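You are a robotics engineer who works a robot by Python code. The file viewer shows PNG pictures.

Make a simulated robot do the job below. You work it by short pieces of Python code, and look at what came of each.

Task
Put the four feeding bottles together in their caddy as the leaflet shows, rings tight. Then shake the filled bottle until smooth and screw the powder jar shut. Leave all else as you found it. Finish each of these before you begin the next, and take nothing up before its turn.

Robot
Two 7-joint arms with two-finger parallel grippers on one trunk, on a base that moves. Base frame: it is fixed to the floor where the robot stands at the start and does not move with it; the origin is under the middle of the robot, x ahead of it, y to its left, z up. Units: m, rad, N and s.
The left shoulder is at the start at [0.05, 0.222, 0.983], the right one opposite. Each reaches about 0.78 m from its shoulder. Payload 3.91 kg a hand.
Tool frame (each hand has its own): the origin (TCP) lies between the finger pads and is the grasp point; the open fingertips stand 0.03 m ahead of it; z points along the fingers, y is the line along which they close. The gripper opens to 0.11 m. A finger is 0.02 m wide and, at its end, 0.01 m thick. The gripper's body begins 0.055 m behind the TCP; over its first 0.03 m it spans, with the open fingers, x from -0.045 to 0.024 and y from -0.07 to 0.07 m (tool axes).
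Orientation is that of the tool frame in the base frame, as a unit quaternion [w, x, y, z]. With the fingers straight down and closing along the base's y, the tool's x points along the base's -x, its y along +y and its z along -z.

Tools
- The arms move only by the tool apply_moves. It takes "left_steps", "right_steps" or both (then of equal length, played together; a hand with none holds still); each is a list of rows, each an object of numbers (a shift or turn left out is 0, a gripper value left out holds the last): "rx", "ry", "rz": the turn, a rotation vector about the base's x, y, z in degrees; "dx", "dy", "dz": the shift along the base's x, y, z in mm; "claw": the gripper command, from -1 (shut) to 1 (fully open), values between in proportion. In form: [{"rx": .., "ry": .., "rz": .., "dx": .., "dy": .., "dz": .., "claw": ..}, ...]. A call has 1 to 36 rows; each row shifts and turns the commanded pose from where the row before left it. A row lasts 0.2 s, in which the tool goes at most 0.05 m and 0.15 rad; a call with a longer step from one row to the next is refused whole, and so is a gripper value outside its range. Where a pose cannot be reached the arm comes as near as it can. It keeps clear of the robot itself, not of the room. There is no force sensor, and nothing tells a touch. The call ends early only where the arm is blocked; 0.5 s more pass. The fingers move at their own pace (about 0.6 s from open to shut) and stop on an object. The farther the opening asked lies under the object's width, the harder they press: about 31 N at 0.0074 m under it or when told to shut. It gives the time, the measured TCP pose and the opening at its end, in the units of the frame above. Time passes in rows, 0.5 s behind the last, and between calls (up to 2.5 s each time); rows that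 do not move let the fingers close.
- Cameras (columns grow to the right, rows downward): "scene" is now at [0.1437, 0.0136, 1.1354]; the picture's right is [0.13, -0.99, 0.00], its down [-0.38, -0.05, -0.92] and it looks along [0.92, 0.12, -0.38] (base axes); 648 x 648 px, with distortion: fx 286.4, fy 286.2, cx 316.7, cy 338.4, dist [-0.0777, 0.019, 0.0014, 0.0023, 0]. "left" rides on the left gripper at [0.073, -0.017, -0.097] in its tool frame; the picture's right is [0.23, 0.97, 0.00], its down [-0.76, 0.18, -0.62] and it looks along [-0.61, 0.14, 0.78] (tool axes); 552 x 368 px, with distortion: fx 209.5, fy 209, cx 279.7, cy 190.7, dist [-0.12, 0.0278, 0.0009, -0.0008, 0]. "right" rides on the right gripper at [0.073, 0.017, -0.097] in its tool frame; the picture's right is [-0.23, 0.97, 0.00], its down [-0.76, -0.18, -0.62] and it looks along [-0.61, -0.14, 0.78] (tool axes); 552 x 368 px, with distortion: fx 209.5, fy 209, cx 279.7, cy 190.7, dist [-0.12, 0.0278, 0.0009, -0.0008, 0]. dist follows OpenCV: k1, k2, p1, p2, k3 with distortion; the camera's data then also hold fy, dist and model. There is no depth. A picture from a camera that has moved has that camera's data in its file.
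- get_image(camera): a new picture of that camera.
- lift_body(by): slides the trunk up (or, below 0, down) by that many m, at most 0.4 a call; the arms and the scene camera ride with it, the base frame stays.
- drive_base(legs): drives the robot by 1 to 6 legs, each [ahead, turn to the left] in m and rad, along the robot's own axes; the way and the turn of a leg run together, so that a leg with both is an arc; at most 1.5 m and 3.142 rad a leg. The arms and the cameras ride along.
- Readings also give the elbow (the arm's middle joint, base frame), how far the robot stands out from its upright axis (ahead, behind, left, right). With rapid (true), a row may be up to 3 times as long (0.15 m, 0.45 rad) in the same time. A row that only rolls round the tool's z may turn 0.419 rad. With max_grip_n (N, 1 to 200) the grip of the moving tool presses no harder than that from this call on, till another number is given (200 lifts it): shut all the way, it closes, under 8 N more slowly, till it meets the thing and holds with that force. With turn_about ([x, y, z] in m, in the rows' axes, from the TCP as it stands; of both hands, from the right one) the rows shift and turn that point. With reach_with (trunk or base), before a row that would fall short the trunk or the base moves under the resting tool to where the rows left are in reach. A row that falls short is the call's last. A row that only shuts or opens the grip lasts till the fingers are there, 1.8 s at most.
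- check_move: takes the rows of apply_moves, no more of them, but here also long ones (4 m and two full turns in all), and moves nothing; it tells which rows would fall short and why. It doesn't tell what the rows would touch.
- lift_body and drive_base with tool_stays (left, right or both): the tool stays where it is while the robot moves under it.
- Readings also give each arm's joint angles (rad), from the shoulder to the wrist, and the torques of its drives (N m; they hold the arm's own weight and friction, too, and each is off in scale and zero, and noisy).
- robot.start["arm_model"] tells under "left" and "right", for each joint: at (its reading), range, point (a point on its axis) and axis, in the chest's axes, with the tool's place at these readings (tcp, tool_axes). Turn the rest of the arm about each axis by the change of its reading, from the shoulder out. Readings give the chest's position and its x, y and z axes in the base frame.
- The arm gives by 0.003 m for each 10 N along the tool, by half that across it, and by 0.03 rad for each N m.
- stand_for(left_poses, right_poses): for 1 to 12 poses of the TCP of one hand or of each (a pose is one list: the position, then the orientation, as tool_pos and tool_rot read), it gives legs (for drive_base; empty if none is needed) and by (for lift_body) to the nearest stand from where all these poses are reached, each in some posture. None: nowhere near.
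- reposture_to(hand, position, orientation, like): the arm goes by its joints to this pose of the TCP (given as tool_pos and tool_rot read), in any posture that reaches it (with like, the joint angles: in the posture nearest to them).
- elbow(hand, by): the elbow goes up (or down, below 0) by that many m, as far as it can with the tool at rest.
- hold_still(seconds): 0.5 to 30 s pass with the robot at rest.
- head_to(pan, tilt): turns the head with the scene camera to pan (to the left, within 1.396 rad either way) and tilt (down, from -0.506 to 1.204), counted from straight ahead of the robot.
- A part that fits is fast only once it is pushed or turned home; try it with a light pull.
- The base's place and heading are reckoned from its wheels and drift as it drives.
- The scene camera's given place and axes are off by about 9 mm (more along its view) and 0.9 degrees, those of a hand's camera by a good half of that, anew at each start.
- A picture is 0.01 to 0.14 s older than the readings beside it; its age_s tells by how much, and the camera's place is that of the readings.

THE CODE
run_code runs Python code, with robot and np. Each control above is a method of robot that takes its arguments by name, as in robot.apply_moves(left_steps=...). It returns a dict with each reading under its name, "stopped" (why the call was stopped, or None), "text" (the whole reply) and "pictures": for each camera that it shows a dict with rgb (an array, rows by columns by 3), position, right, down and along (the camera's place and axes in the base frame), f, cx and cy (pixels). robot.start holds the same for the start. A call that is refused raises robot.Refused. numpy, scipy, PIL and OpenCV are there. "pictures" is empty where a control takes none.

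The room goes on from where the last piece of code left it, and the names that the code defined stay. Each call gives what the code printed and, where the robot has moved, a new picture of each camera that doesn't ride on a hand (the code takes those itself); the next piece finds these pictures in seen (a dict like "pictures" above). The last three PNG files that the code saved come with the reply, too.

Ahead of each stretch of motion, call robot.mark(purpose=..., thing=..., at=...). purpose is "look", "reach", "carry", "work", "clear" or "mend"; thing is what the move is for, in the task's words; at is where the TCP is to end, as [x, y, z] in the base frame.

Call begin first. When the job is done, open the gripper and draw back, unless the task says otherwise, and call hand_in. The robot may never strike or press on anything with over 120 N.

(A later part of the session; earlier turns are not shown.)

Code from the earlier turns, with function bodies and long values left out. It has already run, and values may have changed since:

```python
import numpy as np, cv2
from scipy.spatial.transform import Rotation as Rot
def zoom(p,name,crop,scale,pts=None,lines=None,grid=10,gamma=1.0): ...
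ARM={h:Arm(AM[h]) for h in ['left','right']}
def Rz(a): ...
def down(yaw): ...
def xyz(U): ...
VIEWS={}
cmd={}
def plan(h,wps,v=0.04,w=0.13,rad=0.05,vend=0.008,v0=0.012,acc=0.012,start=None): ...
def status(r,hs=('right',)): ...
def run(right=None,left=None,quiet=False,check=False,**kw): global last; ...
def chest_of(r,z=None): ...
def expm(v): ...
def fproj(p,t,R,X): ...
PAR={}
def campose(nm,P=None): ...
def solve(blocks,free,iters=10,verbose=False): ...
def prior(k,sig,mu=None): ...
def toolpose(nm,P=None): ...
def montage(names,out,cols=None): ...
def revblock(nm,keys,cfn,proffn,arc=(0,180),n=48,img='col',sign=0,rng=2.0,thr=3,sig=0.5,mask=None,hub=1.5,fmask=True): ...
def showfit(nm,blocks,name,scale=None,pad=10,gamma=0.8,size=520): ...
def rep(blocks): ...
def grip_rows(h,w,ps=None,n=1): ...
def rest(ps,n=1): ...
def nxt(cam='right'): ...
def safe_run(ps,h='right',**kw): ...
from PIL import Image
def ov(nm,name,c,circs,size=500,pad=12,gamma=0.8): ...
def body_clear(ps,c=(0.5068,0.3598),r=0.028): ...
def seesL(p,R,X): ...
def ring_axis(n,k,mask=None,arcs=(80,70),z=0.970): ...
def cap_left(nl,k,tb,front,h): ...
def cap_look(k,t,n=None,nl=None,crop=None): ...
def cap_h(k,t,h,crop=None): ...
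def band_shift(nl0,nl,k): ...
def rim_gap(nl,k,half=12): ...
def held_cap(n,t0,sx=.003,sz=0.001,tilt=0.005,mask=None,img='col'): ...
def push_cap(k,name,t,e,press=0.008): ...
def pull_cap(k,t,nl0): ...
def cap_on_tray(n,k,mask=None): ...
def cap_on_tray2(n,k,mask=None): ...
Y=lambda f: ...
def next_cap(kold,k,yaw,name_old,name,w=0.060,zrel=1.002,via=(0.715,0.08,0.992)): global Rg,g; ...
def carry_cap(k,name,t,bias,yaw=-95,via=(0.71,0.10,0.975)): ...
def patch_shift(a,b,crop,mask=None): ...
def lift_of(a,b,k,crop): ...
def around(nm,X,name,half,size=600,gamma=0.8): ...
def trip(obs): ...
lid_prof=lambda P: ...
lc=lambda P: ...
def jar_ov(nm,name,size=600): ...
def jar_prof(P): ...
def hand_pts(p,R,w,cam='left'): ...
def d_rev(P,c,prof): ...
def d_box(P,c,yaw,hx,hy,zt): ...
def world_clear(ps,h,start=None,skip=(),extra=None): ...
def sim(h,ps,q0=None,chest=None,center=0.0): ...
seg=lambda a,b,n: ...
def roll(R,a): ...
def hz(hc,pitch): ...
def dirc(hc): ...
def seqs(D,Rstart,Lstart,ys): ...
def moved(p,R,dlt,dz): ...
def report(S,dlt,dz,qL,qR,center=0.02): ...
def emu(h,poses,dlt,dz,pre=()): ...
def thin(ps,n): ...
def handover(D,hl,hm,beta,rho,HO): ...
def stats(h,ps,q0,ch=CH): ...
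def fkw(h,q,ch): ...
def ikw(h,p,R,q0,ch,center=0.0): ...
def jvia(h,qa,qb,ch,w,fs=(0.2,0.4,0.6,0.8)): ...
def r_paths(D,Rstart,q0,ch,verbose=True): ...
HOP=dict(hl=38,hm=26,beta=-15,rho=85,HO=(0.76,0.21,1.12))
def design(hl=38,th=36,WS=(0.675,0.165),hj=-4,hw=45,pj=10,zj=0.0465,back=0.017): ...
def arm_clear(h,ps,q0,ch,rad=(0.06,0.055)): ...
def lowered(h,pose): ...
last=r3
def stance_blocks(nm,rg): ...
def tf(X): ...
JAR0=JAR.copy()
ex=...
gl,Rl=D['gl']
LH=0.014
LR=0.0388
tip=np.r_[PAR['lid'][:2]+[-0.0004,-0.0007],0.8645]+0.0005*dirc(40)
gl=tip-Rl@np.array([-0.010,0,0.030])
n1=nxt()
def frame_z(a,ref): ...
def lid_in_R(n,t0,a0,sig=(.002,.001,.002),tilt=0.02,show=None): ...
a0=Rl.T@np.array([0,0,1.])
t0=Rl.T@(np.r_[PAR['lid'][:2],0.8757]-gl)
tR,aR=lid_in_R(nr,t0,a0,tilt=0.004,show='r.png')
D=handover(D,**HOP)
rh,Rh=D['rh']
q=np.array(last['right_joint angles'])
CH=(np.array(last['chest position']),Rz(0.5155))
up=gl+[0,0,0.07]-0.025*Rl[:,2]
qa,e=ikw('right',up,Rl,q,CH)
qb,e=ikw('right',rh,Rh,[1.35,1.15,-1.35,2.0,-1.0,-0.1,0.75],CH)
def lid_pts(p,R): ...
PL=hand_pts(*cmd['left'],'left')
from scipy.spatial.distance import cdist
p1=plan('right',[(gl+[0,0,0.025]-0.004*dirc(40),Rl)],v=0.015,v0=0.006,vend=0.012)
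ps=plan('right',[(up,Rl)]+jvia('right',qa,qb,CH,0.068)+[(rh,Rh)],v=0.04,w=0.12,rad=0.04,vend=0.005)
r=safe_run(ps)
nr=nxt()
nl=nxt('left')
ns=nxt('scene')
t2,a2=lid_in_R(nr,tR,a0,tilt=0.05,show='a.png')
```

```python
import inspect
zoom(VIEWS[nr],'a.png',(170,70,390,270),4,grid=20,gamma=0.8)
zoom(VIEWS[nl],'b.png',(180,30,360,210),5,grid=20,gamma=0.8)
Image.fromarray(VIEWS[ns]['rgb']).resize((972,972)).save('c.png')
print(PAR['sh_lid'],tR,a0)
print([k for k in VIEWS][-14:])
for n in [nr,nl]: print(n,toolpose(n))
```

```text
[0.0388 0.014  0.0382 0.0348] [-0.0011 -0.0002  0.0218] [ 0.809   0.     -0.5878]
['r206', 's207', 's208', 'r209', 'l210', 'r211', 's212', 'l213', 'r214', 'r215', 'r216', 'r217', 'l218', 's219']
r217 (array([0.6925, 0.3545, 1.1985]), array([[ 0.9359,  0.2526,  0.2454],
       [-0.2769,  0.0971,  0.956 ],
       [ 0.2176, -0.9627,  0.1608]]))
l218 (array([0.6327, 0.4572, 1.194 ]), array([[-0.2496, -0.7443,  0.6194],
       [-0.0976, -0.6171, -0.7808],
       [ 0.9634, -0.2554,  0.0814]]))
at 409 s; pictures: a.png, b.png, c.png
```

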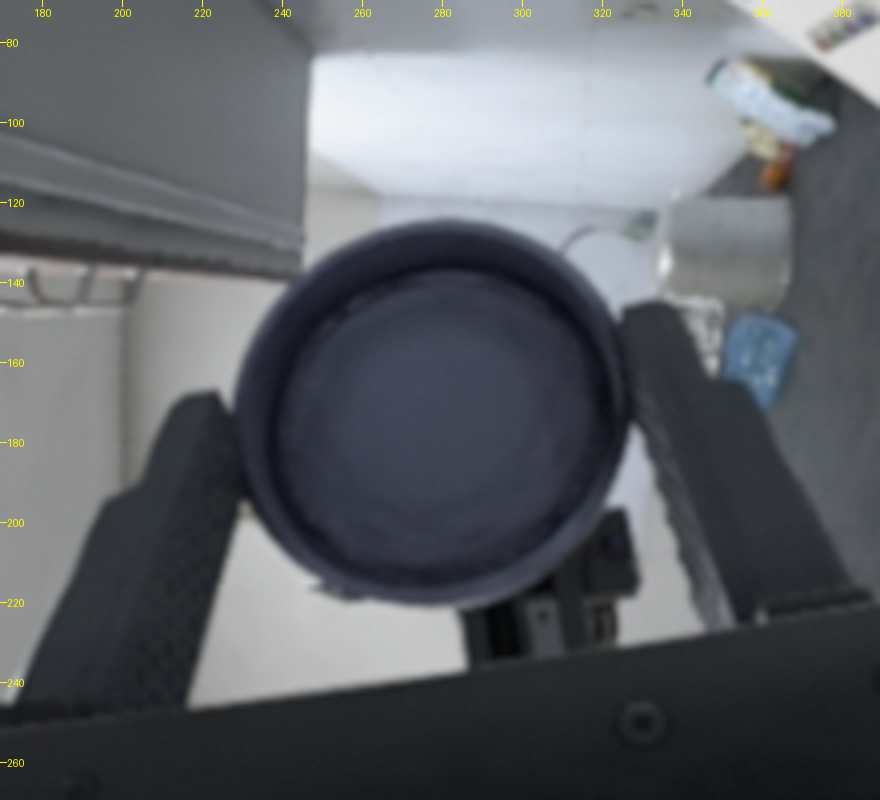

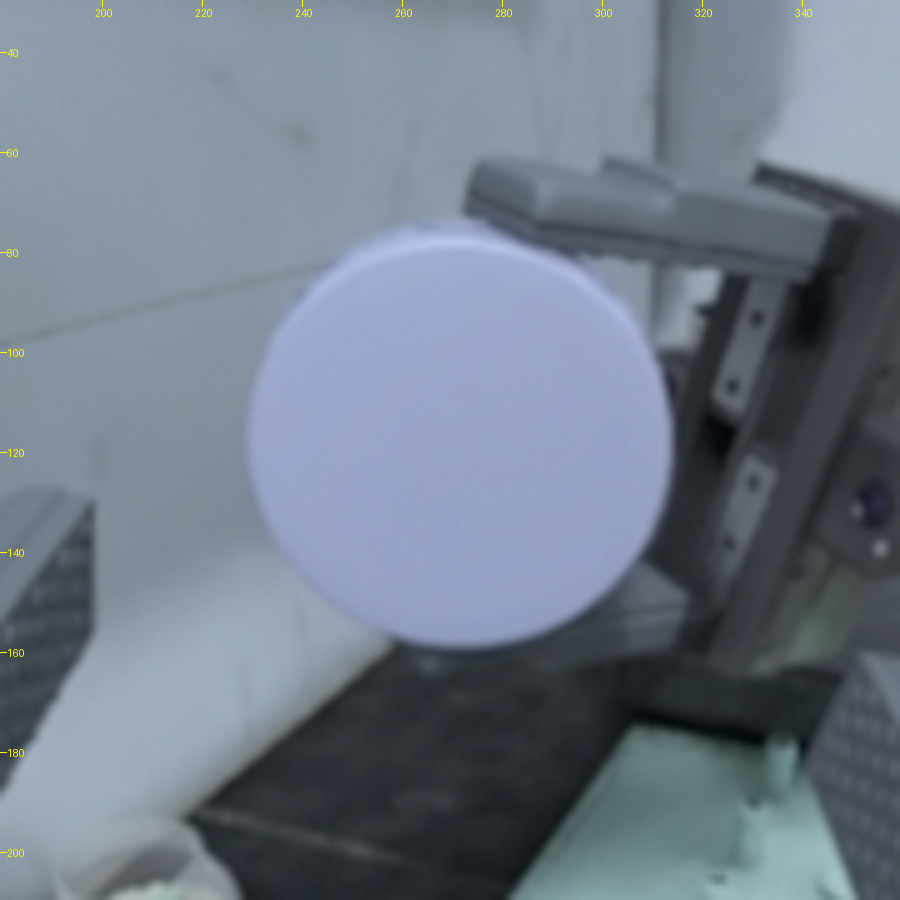

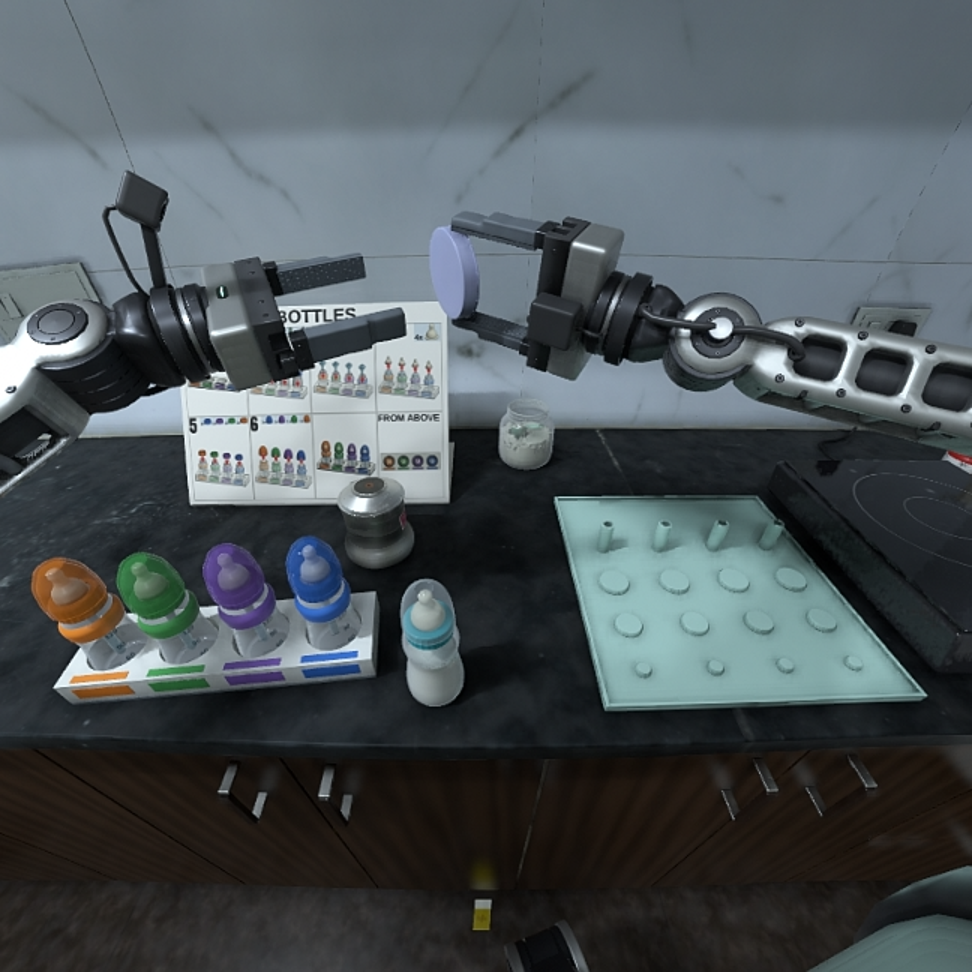

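```python
xR,RR=toolpose(nr)
c0_=xR+RR@tR;S0_=frame_z(RR@a0,RR[:,1])   # z: opening direction
PAR['ld']=np.zeros(5)
def lidpose(P): return c0_+P['ld'][:3],S0_@expm([P['ld'][3],P['ld'][4],0])
def lid_lines(n,c,S,inner=False):
    A=np.linspace(0,2*np.pi,65);e=np.stack([np.cos(A),np.sin(A),0*A],1)@S.T
    t,R=campose(n);p=VIEWS[n];L=[fproj(p,t,R,c+0.0388*e),fproj(p,t,R,c+0.0388*e-0.014*S[:,2])]
    if inner: L+= [fproj(p,t,R,c+0.0348*e)]
    return L
def lidshow(c,S,views,name='a.png',size=600):
    ims=[]
    for n in views:
        L=lid_lines(n,c,S,n[0]=='r');U=np.vstack(L);m=(U.min(0)+U.max(0))/2;h=max(U.max(0)-U.min(0))/2+14
        crop=tuple(int(v) for v in (m[0]-h,m[1]-h,m[0]+h,m[1]+h));zoom(VIEWS[n],'_t.png',crop,size/(2*h),lines=L,gamma=0.75,grid=20);ims.append(Image.open('_t.png').copy())
    W=sum(i.width for i in ims);im=Image.new('RGB',(W,max(i.height for i in ims)));x=0
    for i in ims: im.paste(i,(x,0));x+=i.width
    im.save(name)
lidshow(*lidpose(PAR),[nr,nl,ns])
```

```text
at 409 s; pictures: _t.png, a.png
```

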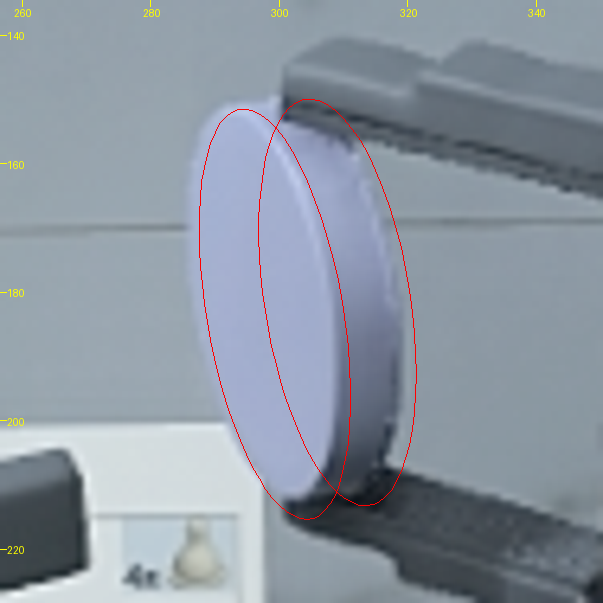

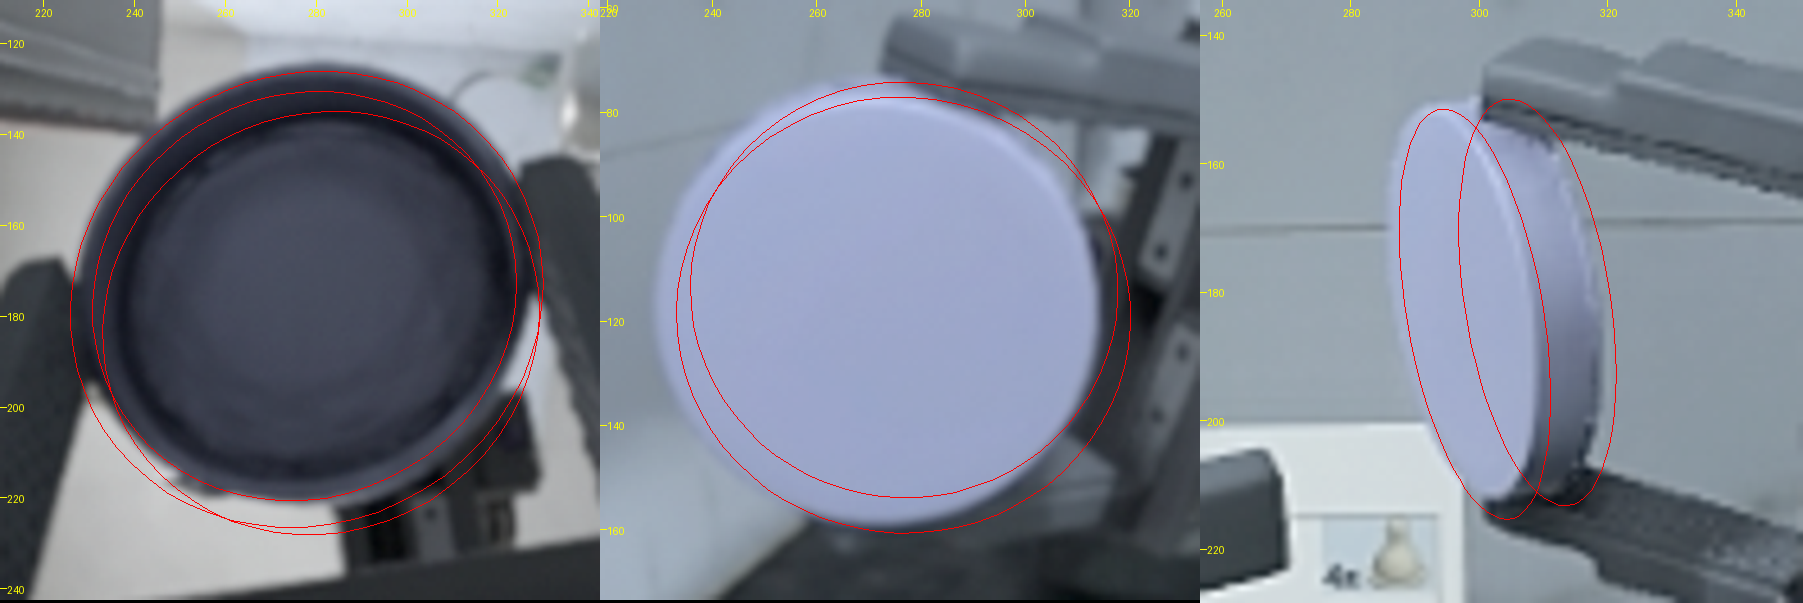

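```python
FL=np.diag([1.,-1,-1])
def lidtop(P):
    c,S=lidpose(P);return c-0.014*S[:,2],S@FL      # z faces away from the opening
PAR['ld']=np.r_[RR@np.array([0.002,0,0.0035]),0,0]
for n in [nr,nl,ns]: PAR['v_'+n]=np.zeros(6)
PAR['lr']=np.array([0.0386])
def lidblocks(rg):
    B=[revblock(nr,['ld','lr'],lidpose,lambda P:[[P['lr'][0],0],[P['lr'][0],-0.013]],n=96,img='col',rng=rg,thr=4),
       revblock(nl,['ld','lr'],lidtop,lambda P:[[P['lr'][0]-0.001,0],[P['lr'][0],-0.001],[P['lr'][0],-0.014]],n=96,img='col',rng=rg,thr=4,fmask=False),
       revblock(ns,['ld','lr'],lidtop,lambda P:[[P['lr'][0]-0.001,0],[P['lr'][0],-0.001]],arc=(100,180),n=96,img=[-0.5,-1,1.5],sign=-1,rng=rg,thr=1.5,fmask=False),
       revblock(ns,['ld','lr'],lidtop,lambda P:[[P['lr'][0]-0.0005,-0.0005]],arc=(0,60),n=96,img='lum',sign=-1,rng=rg,thr=4,fmask=False)]
    return B
for rg in [4,3,2,1.5]:
    B=lidblocks(rg)
    sd=solve(B+[prior('v_'+nl,[.002]*3+[.005]*3),prior('v_'+ns,[.003]*3+[.005]*3),prior('lr',[.0004],[.0386]),prior('ld',[.01]*3+[.2,.2])],['ld','lr','v_'+nl,'v_'+ns],5)
rep(B);c,S=lidpose(PAR);print(PAR['lr'],'in R',RR.T@(c-xR),RR.T@S[:,2],np.degrees(PAR['ld'][3:]),np.degrees(sd['ld'][3:]))
print(PAR['v_'+nl],PAR['v_'+ns])
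lidshow(c,S,[nr,nl,ns])
```

```text
r217 72 rms 0.37 mean 0.05 | l218 91 rms 0.28 mean -0.06 | s219 42 rms 0.11 mean -0.01 | s219 29 rms 0.17 mean -0.00 | 
[0.038] in R [-0.0002 -0.0002  0.0258] [ 0.8137  0.0104 -0.5812] [-0.4628  0.5974] [0.3083 0.3213]
[-0.0022  0.001  -0.0001 -0.0007  0.0002  0.0012] [-0.0003  0.001  -0.0014 -0.0027 -0.0006 -0.0014]
at 409 s; pictures: _t.png, a.png
```

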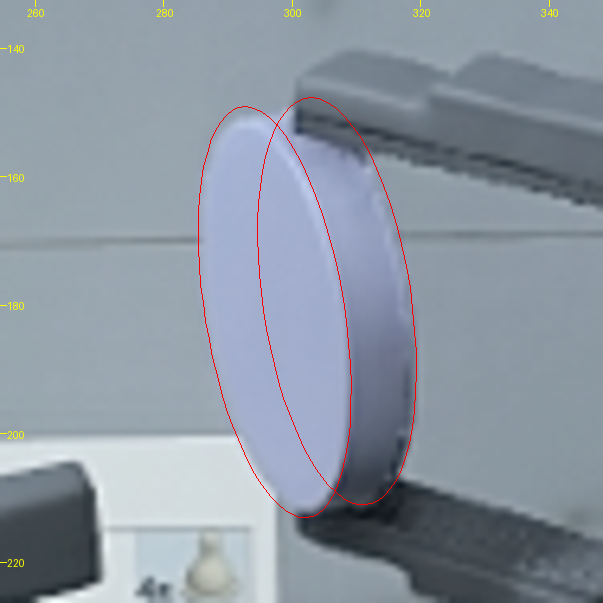

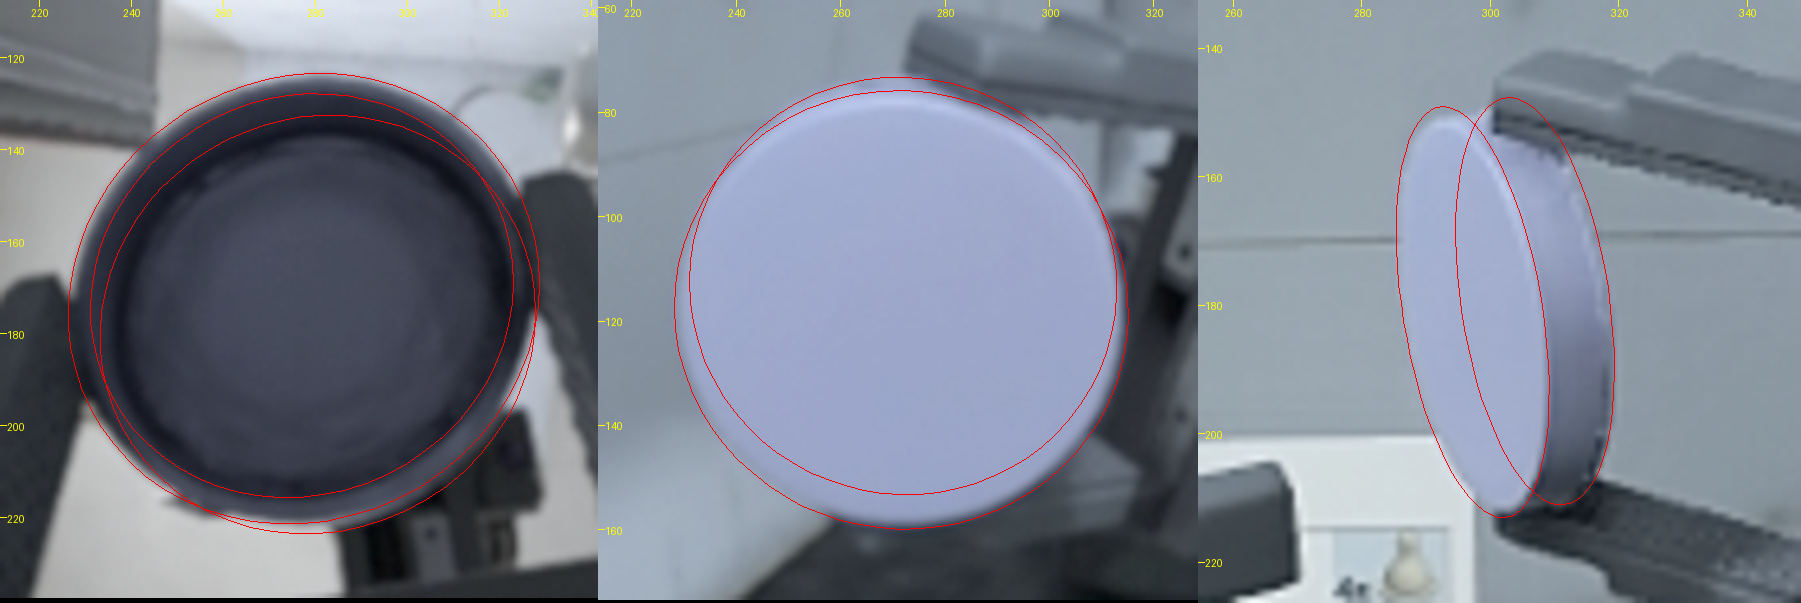

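```python
print(PAR['jr'],PAR.get('sh_jar'),np.array(jar_prof(PAR)).round(4),JAR0,HOP)
xL,RL=toolpose(nl);c,S=lidpose(PAR)
print('lid in L',RL.T@(c-xL),RL.T@S[:,2]);print(cmd)
```

```text
[0.9621 0.3353 0.8635] [0.0471 0.066  0.0351 0.0961] [[0.0421 0.    ]
 [0.0456 0.0025]
 [0.0471 0.007 ]
 [0.0471 0.015 ]
 [0.0471 0.0277]
 [0.0471 0.0405]
 [0.0471 0.0532]
 [0.0471 0.066 ]] [0.9621 0.3353 0.8645] {'hl': 40, 'hm': 26, 'beta': -15, 'rho': 85, 'HO': (0.76, 0.21, 1.2)}
lid in L [-0.0008 -0.004   0.1046] [-0.0082  0.0011  1.    ]
{'left': [array([0.631 , 0.4563, 1.1934]), array([[-0.254 , -0.7429,  0.6193],
       [-0.0977, -0.6173, -0.7806],
       [ 0.9623, -0.2588,  0.0842]]), 0.098], 'right': [array([0.6913, 0.3526, 1.1972]), array([[ 0.9357,  0.2547,  0.2441],
       [-0.2756,  0.0959,  0.9565],
       [ 0.2202, -0.9623,  0.1599]]), 0.068]}
at 409 s; pictures: none, as the robot has not moved
```

```python
J=PAR['jr']
cands=[]
for n in list(VIEWS)[-16:]:
    t,R=campose(n);d=(J+[0,0,0.07]-t);z=d@R[:,2]
    if z>0.05:
        uv=fproj(VIEWS[n],t,R,J+[0,0,0.07]);H,W=VIEWS[n]['rgb'].shape[:2]
        if 0<uv[0]<W and 0<uv[1]<H: cands.append((n,round(np.linalg.norm(d),3),uv.round(0),np.degrees(np.arcsin(-d[2]/np.linalg.norm(d))).round(0)))
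print(cands)
```

```text
[('l204', np.float64(0.551), array([239.,  22.]), np.float64(6.0)), ('s205', np.float64(0.802), array([349., 254.]), np.float64(30.0)), ('r206', np.float64(0.374), array([425., 207.]), np.float64(36.0)), ('s207', np.float64(0.802), array([349., 255.]), np.float64(30.0)), ('s208', np.float64(0.752), array([351., 279.]), np.float64(26.0)), ('l210', np.float64(0.544), array([207., 210.]), np.float64(36.0)), ('r211', np.float64(0.208), array([172., 109.]), np.float64(38.0)), ('s212', np.float64(0.753), array([351., 280.]), np.float64(26.0)), ('l213', np.float64(0.543), array([208., 210.]), np.float64(36.0)), ('r214', np.float64(0.179), array([126.,  81.]), np.float64(28.0)), ('r215', np.float64(0.179), array([126.,  81.]), np.float64(28.0)), ('r216', np.float64(0.194), array([153., 100.]), np.float64(34.0)), ('l218', np.float64(0.545), array([208., 209.]), np.float64(36.0)), ('s219', np.float64(0.753), array([351., 280.]), np.float64(26.0))]
at 409 s; pictures: none, as the robot has not moved
```

```python
J=PAR['jr']
ov('r214','a.png',J,[(0.047,0.066),(0.035,0.0961),(0.035,0.084),(0.0386,0.084)],800,pad=25)
ov('s219','b.png',J,[(0.047,0.066),(0.035,0.0961),(0.035,0.084)],600,pad=8)
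```

```text
at 409 s; pictures: a.png, b.png
```

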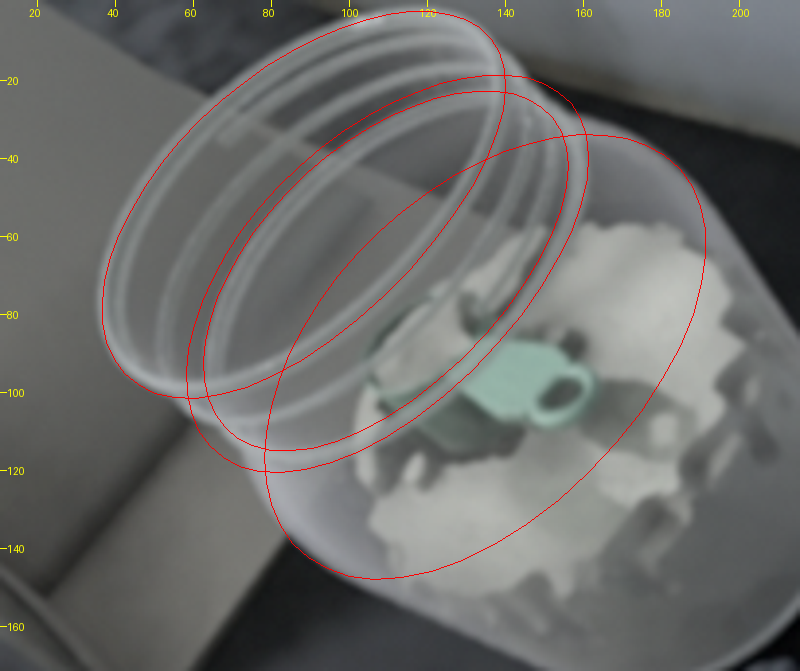

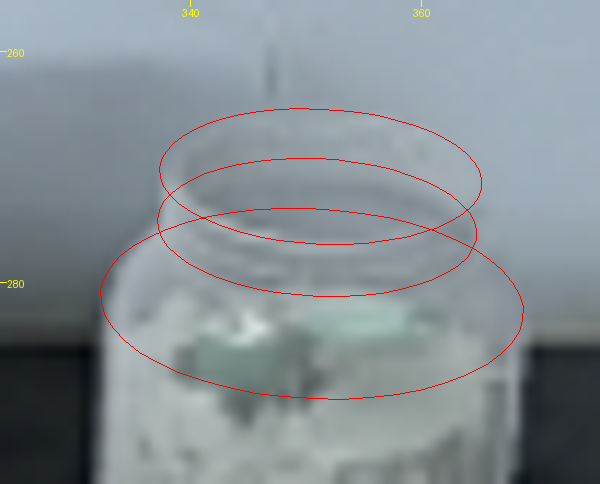

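```python
xL,RL=toolpose(nl);c,S=lidpose(PAR)
dL=RL.T@(c-xL)-np.array([0,0,0.0302]);aL=RL.T@S[:,2]
pL,RLc=cmd['left'][0],cmd['left'][1]
Rn=RLc@expm(np.cross([0,0,1.],aL))
tgt=pL+RLc@(RL.T@(c-xL))-Rn@np.array([0,0,0.0302])
ps=plan('left',[(tgt-0.035*Rn[:,2],Rn,0.098),(tgt,Rn,0.098)],v=0.025,rad=0.015,vend=0.006)
print(len(ps),tgt,D['lh'][0])
# clearance between the hands
from scipy.spatial import cKDTree
PRr=hand_pts(cmd['right'][0],cmd['right'][1],0.0734,'right');PLl=hand_pts(tgt,Rn,0.098,'left');print('hand gap',cKDTree(PRr).query(PLl)[0].min())
robot.mark(purpose='reach',thing='powder jar lid',at=[float(v) for v in tgt])
safe_run(ps,'left')
nr=nxt('right');nl=nxt('left');ns=nxt('scene')
for n in [nr,nl,ns]: PAR['v_'+n]=np.zeros(6)
lidshow(*lidpose(PAR),[nr,nl,ns])
Image.fromarray(VIEWS[nl]['rgb']).resize((1104,736)).save('b.png')
```

```text
5 [0.6802 0.4008 1.2002] [0.6766 0.3981 1.198 ]
hand gap 0.0308097464371444
t=410.3 left pos [0.6795 0.4018 1.1987] err mm [-0.7  1.  -1.5] deg [ 0.14 -0.02 -0.06] w 0.0979
   q [ 1.37  0.34 -1.14  1.41  2.4  -0.48  1.88] tau [15.45  0.26  6.41  1.46  0.34  0.45  0.01] elb [0.31 0.66 1.1 ] chest z 1.1492
at 410 s; pictures: scene, _t.png, a.png, b.png
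```

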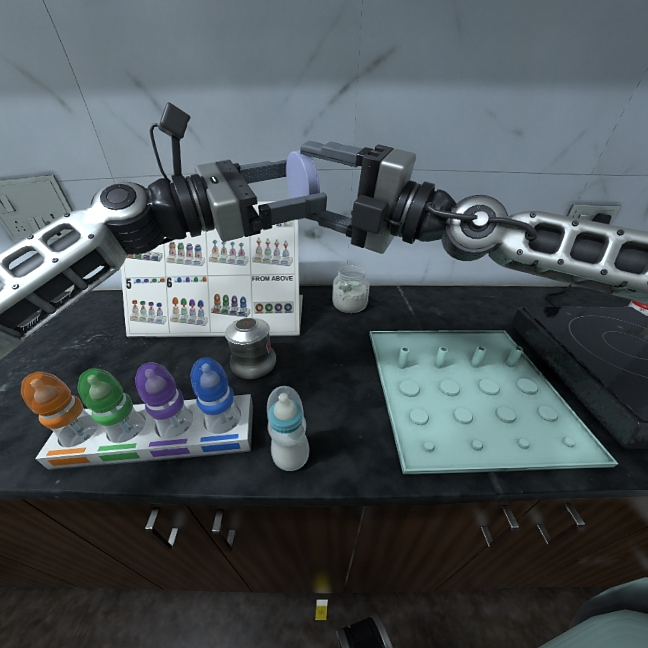

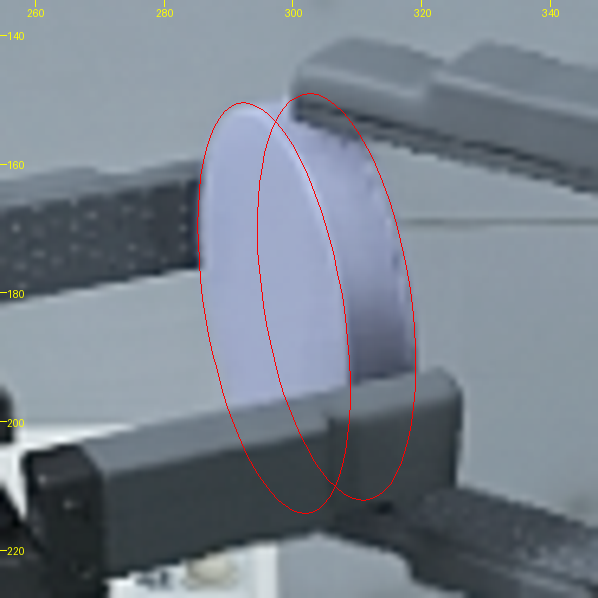

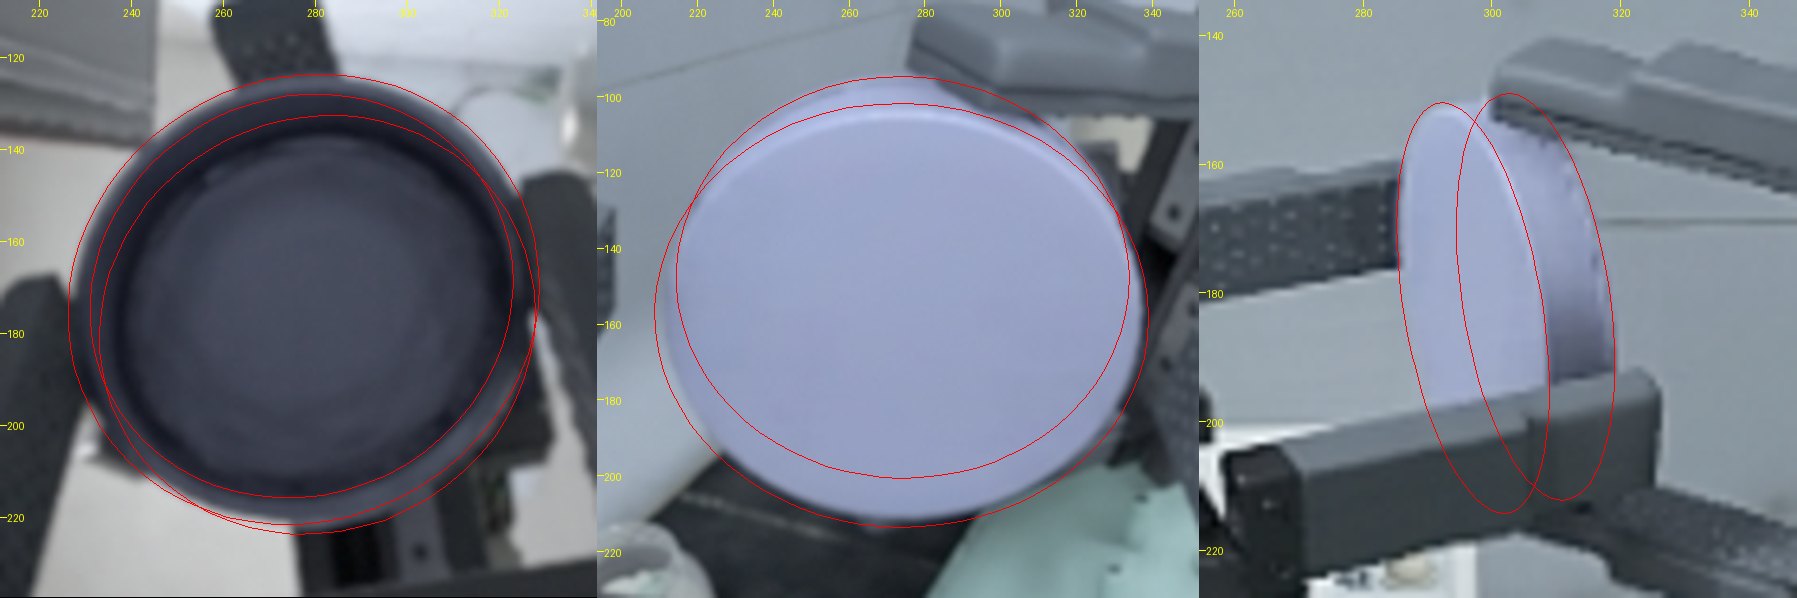

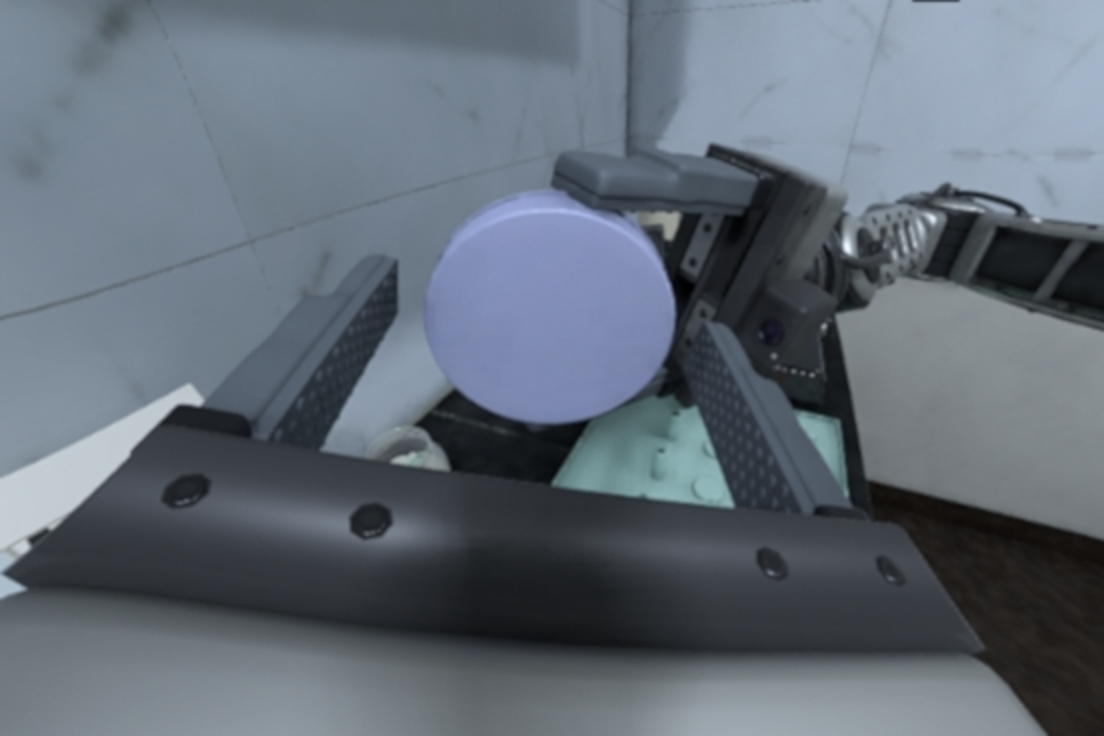

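```python
def fit_lid_left(n,c,S,rgs=(3,2,1.5),fix_tilt=None):
    """lid rim centre and opening axis in the left tool, from one left view"""
    global c0_,S0_
    c0_,S0_=c,S;PAR['ld']=np.zeros(5)
    for rg in rgs:
        B=[revblock(n,['ld'],lidtop,lambda P:[[0.037,0],[0.038,-0.001],[0.038,-0.014]],n=120,img='col',rng=rg,thr=4,fmask=False),
           revblock(n,['ld'],lidtop,lambda P:[[0.0377,-0.0007]],arc=(0,45),n=120,img='lum',sign=-1,rng=min(rg,2),thr=3,fmask=False)]
        sd=solve(B+[prior('ld',[.004]*3+[fix_tilt or .05]*2)],['ld'],5)
    rep(B);c,S=lidpose(PAR);x,R=toolpose(n);t,a=R.T@(c-x),R.T@S[:,2];print(n,'rim in L',(t*1000).round(1),'axis',a.round(3),'sd',(sd['ld']*1000).round(1));return t,a,B
cS=lidpose(PAR)
tL,aL,B=fit_lid_left(nl,*cS,fix_tilt=0.01)
x,R=toolpose(nl);L=lid_lines(nl,*lidpose(PAR))
for s in(1,-1):
    w=0.0979/2;L.append(fproj(VIEWS[nl],*campose(nl),x+np.array([[0.01,s*w,-0.03],[0.01,s*w,0.03],[-0.01,s*w,0.03],[-0.01,s*w,-0.03]])@R.T))
zoom(VIEWS[nl],'a.png',(140,70,420,250),4.5,lines=L,grid=20)
```

```text
l221 101 rms 0.21 mean 0.01 | l221 20 rms 0.15 mean -0.09 | 
l221 rim in L [-0.1 -0.8 29.6] axis [-0.013 -0.015  1.   ] sd [0.1 0.1 0.1 4.3 3.4]
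at 410 s; pictures: a.png
```

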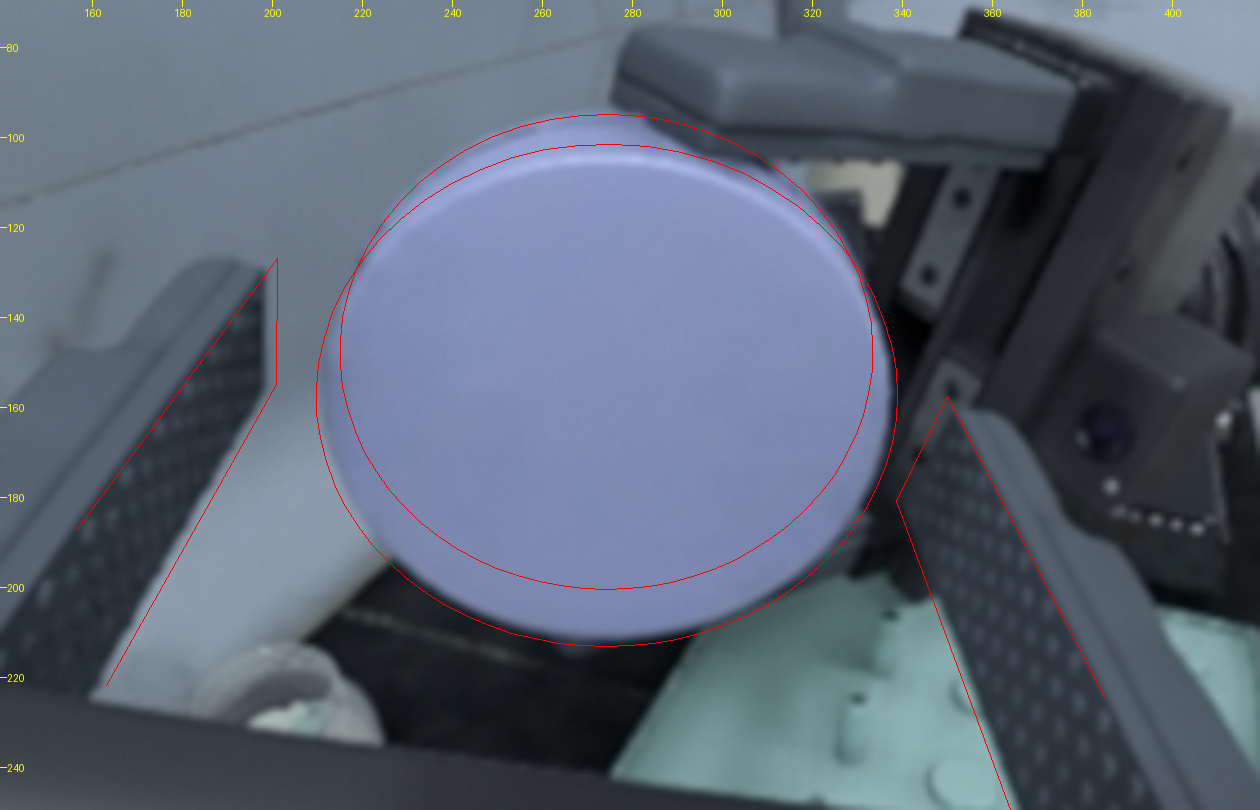

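```python
robot.mark(purpose='reach',thing='powder jar lid',at=[float(v) for v in cmd['left'][0]])
p,R,_=cmd['left'];p2=p+R@np.array([0,-0.0004,0.0004])
r=run(left=[[p2,R,0.066]]*4)
status(r,['right'])
nl=nxt('left');PAR['v_'+nl]=np.zeros(6)
tL,aL,B=fit_lid_left(nl,*lidpose(PAR),fix_tilt=0.02)
Image.fromarray(VIEWS[nl]['rgb']).resize((1104,736)).save('b.png')
print(ex)
```

```text
t=411.5 left pos [0.6812 0.4033 1.199 ] err mm [ 0.4  2.6 -1.3] deg [ 0.14 -0.02 -0.06] w 0.0749
   q [ 1.37  0.33 -1.14  1.41  2.4  -0.48  1.87] tau [15.51 -0.48  6.21  0.94  0.35  0.49  0.  ] elb [0.31 0.66 1.1 ] chest z 1.1492
t=411.5 right pos [0.6921 0.3541 1.1985] err mm [0.8 1.5 1.3] deg [ 0.17 -0.01 -0.13] w 0.0734
   q [ 1.5   1.18 -1.43  2.04 -1.01 -0.09  0.79] tau [15.23 -0.31  8.32 -1.08 -0.15 -0.46  0.09] elb [ 0.57 -0.1   1.14] chest z 1.1492
l223 104 rms 0.31 mean 0.01 | l223 21 rms 0.22 mean -0.09 | 
l223 rim in L [-0.3  0.1 30. ] axis [-0.02 -0.02  1.  ] sd [0.1 0.1 0.1 4.6 3.6]
{'jar': (array([0.9621, 0.3353]), [(0.0475, 0.8645), (0.0475, 0.93), (0.035, 0.945), (0.035, 0.961)]), 'lid': (array([0.9896, 0.2363]), [(0.039, 0.8645), (0.039, 0.879)])}
at 412 s; pictures: scene, b.png
```

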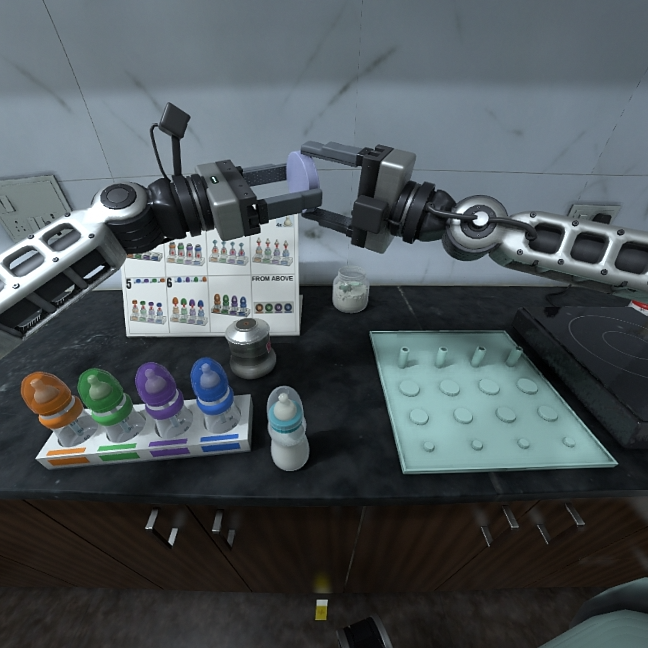

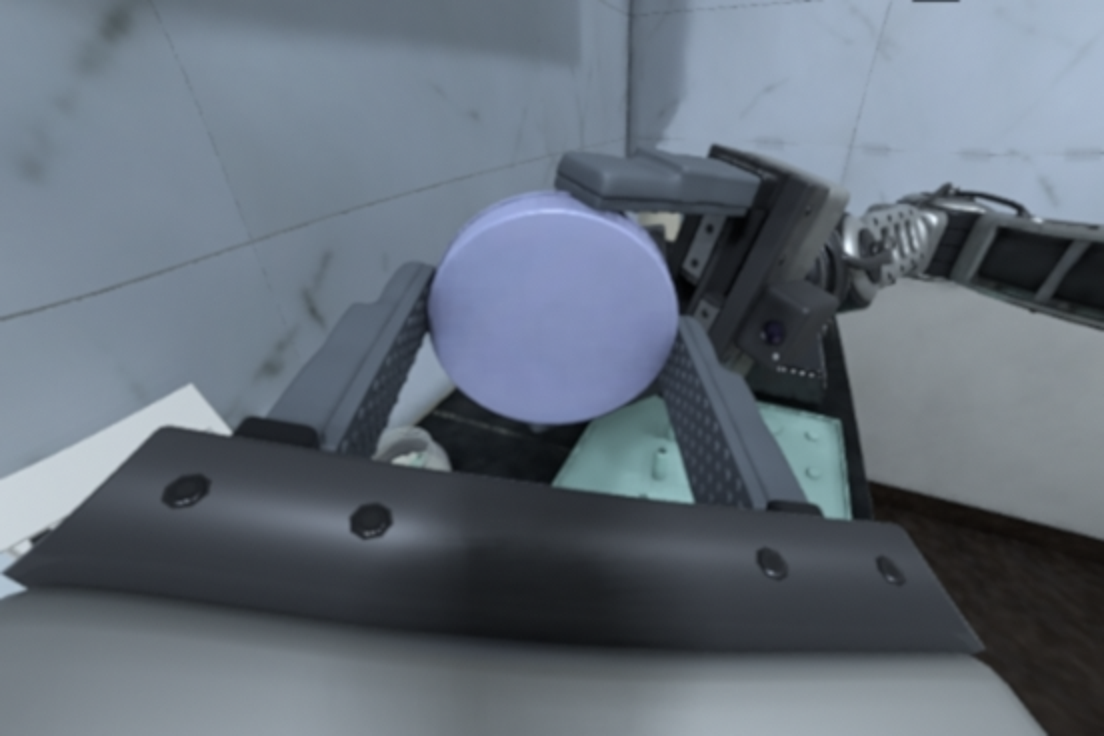

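```python
CH=chest_of(last);qR=np.array(last['right_joint angles']);qL=np.array(last['left_joint angles'])
W=D['W'];gj,Rj=D['gj'];gw,Rw=D['gw']
rh,Rh=cmd['right'][:2]
bk=rh-0.055*Rh[:,2];pre=gj-0.10*Rj[:,2]+[0,0,0.02]
qa,e=ikw('right',bk,Rh,qR,CH);qb,e2=ikw('right',pre,Rj,[1.2,0.8,-1.6,1.5,-0.6,-0.7,-0.9],CH);print(qa.round(2),qb.round(2),e,e2)
psR=[[rh,Rh,0.11]]*2+plan('right',[(bk,Rh,0.11)]+jvia('right',qa,qb,CH,0.11)+[(pre,Rj,0.11),(gj-0.085*Rj[:,2]+[0,0,0.012],Rj,0.11)],v=0.045,rad=0.03,v0=0.008,start=[rh,Rh,0.11])
qR1,s=stats('right',psR,qR,CH);print('right',s)
exj={'jar':ex['jar']}
print(world_clear(psR,'right',extra=exj),arm_clear('right',psR,qR,CH))
for ysd in (100,110,120):
    wait=xyz([0.675,0.30,1.15])
    psL=[list(cmd['left'])]*6+plan('left',[(wait,down(np.radians(ysd)),0.066)],v=0.03,w=0.11)
    qL1,s=stats('left',psL,qL,CH);print(ysd,'left',s)
    p2=plan('left',[(W+[0,0,0.2],None,None),(W+[0,0,0.113],None,None)],v=0.04,rad=0.03,start=psL[-1]);qL2,s=stats('left',p2,qL1,CH);print('   down',s)
    p3=[[p2[-1][0],down(np.radians(ysd)-a),0.066] for a in np.arange(0.3,5.5,0.3)];_,s=stats('left',p3,qL2,CH);print('   screw',s)
print(ARM['left'].rng.round(2))
```

```text
[ 0.72  1.27 -0.58  2.15 -1.16  0.11  0.84] [ 1.26  0.72 -1.68  1.58 -0.17 -1.23 -1.3 ] 1.244332350667977e-06 4.189347957848885e-09
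right n=24 end [ 1.32  0.68 -1.8   1.49 -0.14 -1.19 -1.21] maxdq 0.34 margin 0.40(j4) err 0.0000 elbow [ 0.6  -0.11  1.08] minz 1.08
{'counter': 37, 'Q1': 41, 'jar': 44, 'steel': 81, 'Q2': 101, 'filled': 126} {'counter': 44, 'Q1': 51, 'Q2': 94, 'filled': 102}
100 left n=24 end [ 2.13  0.04 -1.8   1.09  2.15 -1.66  2.24] maxdq 0.09 margin 0.35(j6) err 0.0000 elbow [0.45 0.48 1.3 ] minz 1.10
   down n=10 end [ 1.85 -0.32 -1.94  0.99  2.05 -1.36  2.44] maxdq 0.09 margin 0.08(j2) err 0.0000 elbow [0.49 0.38 1.22] minz 1.22
   screw n=18 end [ 1.67 -0.28 -1.64  0.99  1.7  -1.54 -2.9 ] maxdq 0.30 margin 0.08(j2) err 0.0000 elbow [0.5  0.39 1.17] minz 1.17
110 left n=24 end [ 2.15  0.03 -1.84  1.09  2.2  -1.64  2.4 ] maxdq 0.09 margin 0.37(j6) err 0.0000 elbow [0.45 0.48 1.31] minz 1.10
   down n=10 end [ 1.88 -0.33 -1.97  0.99  2.1  -1.33  2.61] maxdq 0.09 margin 0.07(j2) err 0.0000 elbow [0.49 0.38 1.22] minz 1.22
   screw n=18 end [ 1.67 -0.28 -1.65  0.99  1.71 -1.53 -2.72] maxdq 0.30 margin 0.08(j2) err 0.0000 elbow [0.5  0.39 1.18] minz 1.18
120 left n=24 end [ 2.18  0.02 -1.89  1.09  2.24 -1.62  2.56] maxdq 0.11 margin 0.39(j6) err 0.0000 elbow [0.45 0.47 1.31] minz 1.10
   down n=10 end [ 1.9  -0.34 -2.02  0.99  2.16 -1.31  2.77] maxdq 0.09 margin 0.06(j2) err 0.0000 elbow [0.49 0.38 1.23] minz 1.23
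   screw n=18 end [ 1.68 -0.29 -1.67  0.99  1.73 -1.52 -2.55] maxdq 0.30 margin 0.07(j2) err 0.0000 elbow [0.5  0.39 1.18] minz 1.18
[[-1.15  2.97]
 [-0.4   2.57]
 [-2.57  2.57]
 [ 0.03  2.51]
 [-2.86  2.86]
 [-2.01  2.01]
 [-3.    3.  ]]
at 412 s; pictures: none, as the robot has not moved
```

```python
YS=np.radians(115);wait=xyz([0.675,0.30,1.15])
psL=[list(cmd['left'])]*6+plan('left',[(wait,down(YS),0.066)],v=0.03,w=0.11)
n=max(len(psL),len(psR));psL+=[psL[-1]]*(n-len(psL));psR+=[psR[-1]]*(n-len(psR))
def lidL_pts(p,R):
    A=np.arange(0,6.28,0.2);return np.vstack([p+np.stack([0.0385*np.cos(A),0.0385*np.sin(A),0*A+z],1)@R.T for z in(0.016,0.030)])
def both_clear(psR,psL,qR,qL,lid=True):
    QR=sim('right',psR,qR,CH)[0];QL=sim('left',psL,qL,CH)[0];out=[]
    for a,b,q1,q2 in zip(psR,psL,QR,QL):
        A=hand_pts(a[0],a[1],max(a[2],0.074),'right');Bq=hand_pts(b[0],b[1],max(b[2],0.075),'left');Ld=lidL_pts(b[0],b[1]);T=cKDTree(A)
        P1=CH[0]+ARM['right'].fk(q1,True)[2]@CH[1].T;P2=CH[0]+ARM['left'].fk(q2,True)[2]@CH[1].T
        f1=np.linspace(P1[3],P1[5],12);f2=np.linspace(P2[3],P2[5],12)
        out.append([T.query(Bq)[0].min(),T.query(Ld)[0].min() if lid else 1,cKDTree(f1).query(np.vstack([Bq,Ld]))[0].min()-0.055,T.query(f2)[0].min()-0.055])
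    return (np.array(out)*1000).round().astype(int)
print(both_clear(psR,psL,qR,qL).T)
c=run(right=psR,left=psL,check=True)
```

```text
[[ 43  43  45  45  44  44  53  49  49  59  76  94 112 125 132 140 148 153 158 162 163 164 175 180]
 [ 16  16  17  24  31  32  40  49  51  58  70  86 104 122 131 139 147 148 146 144 142 144 156 162]
 [124 124 134 154 171 162 153 145 141 138 136 136 137 138 139 141 142 141 140 137 135 136 147 152]
 [160 160 165 178 195 200 206 214 219 225 237 254 272 289 299 307 315 315 312 305 295 290 298 301]]
24 rows: every row is in reach
at 412 s; pictures: scene
```

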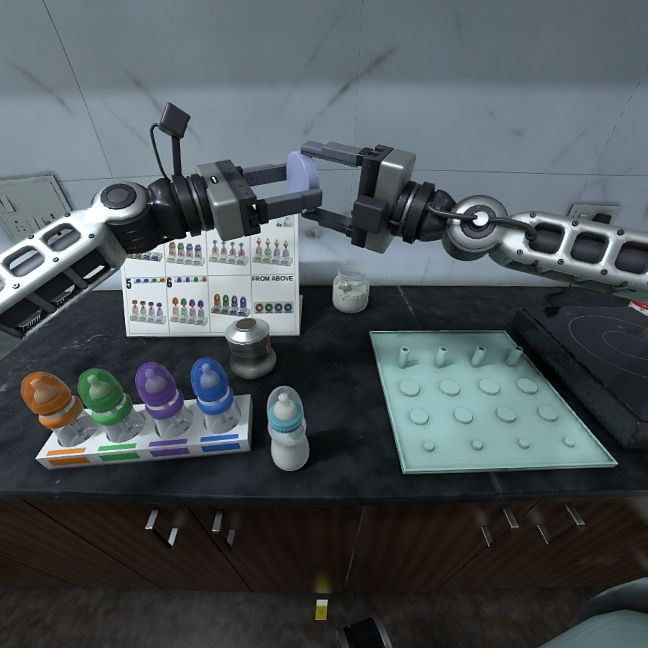

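```python
robot.mark(purpose='clear',thing='powder jar lid',at=[float(v) for v in rh])
r=run(right=psR[:1],quiet=True);print(r['right_width'],r['left_width'])
assert r['right_width']>0.1 and 0.07<r['left_width']<0.078
robot.mark(purpose='reach',thing='powder jar',at=[float(v) for v in gj])
r=run(right=psR[2:],left=psL[2:])
nr=nxt('right');nl=nxt('left');ns=nxt('scene')
s=PAR['sh_jar'];ov(nr,'a.png',PAR['jr'],[(s[0],0.005),(s[0],s[1]),(s[2],s[3])],700,pad=60)
Image.fromarray(VIEWS[nl]['rgb']).resize((1104,736)).save('b.png')
```

```text
0.1099 0.0749
t=416.9 right pos [0.8625 0.3202 0.9374] err mm [-0.2  1.2 -0.4] deg [ 0.16 -0.05 -0.03] w 0.1099
   q [ 1.29  0.68 -1.75  1.49 -0.16 -1.19 -1.24] tau [20.35  1.16  7.35 -0.39 -1.23 -0.07  0.15] elb [0.61 0.03 1.08] chest z 1.1467
t=416.9 left pos [0.5879 0.4476 1.1495] err mm [ 0.   0.3 -0.5] deg [0.38 0.17 0.16] w 0.0749
   q [ 2.17  0.03 -1.86  1.09  2.21 -1.64  2.48] tau [14.49  2.29  3.9  -3.91 -0.07  0.03  0.02] elb [0.33 0.56 1.31] chest z 1.1467
at 418 s; pictures: scene, a.png, b.png
```

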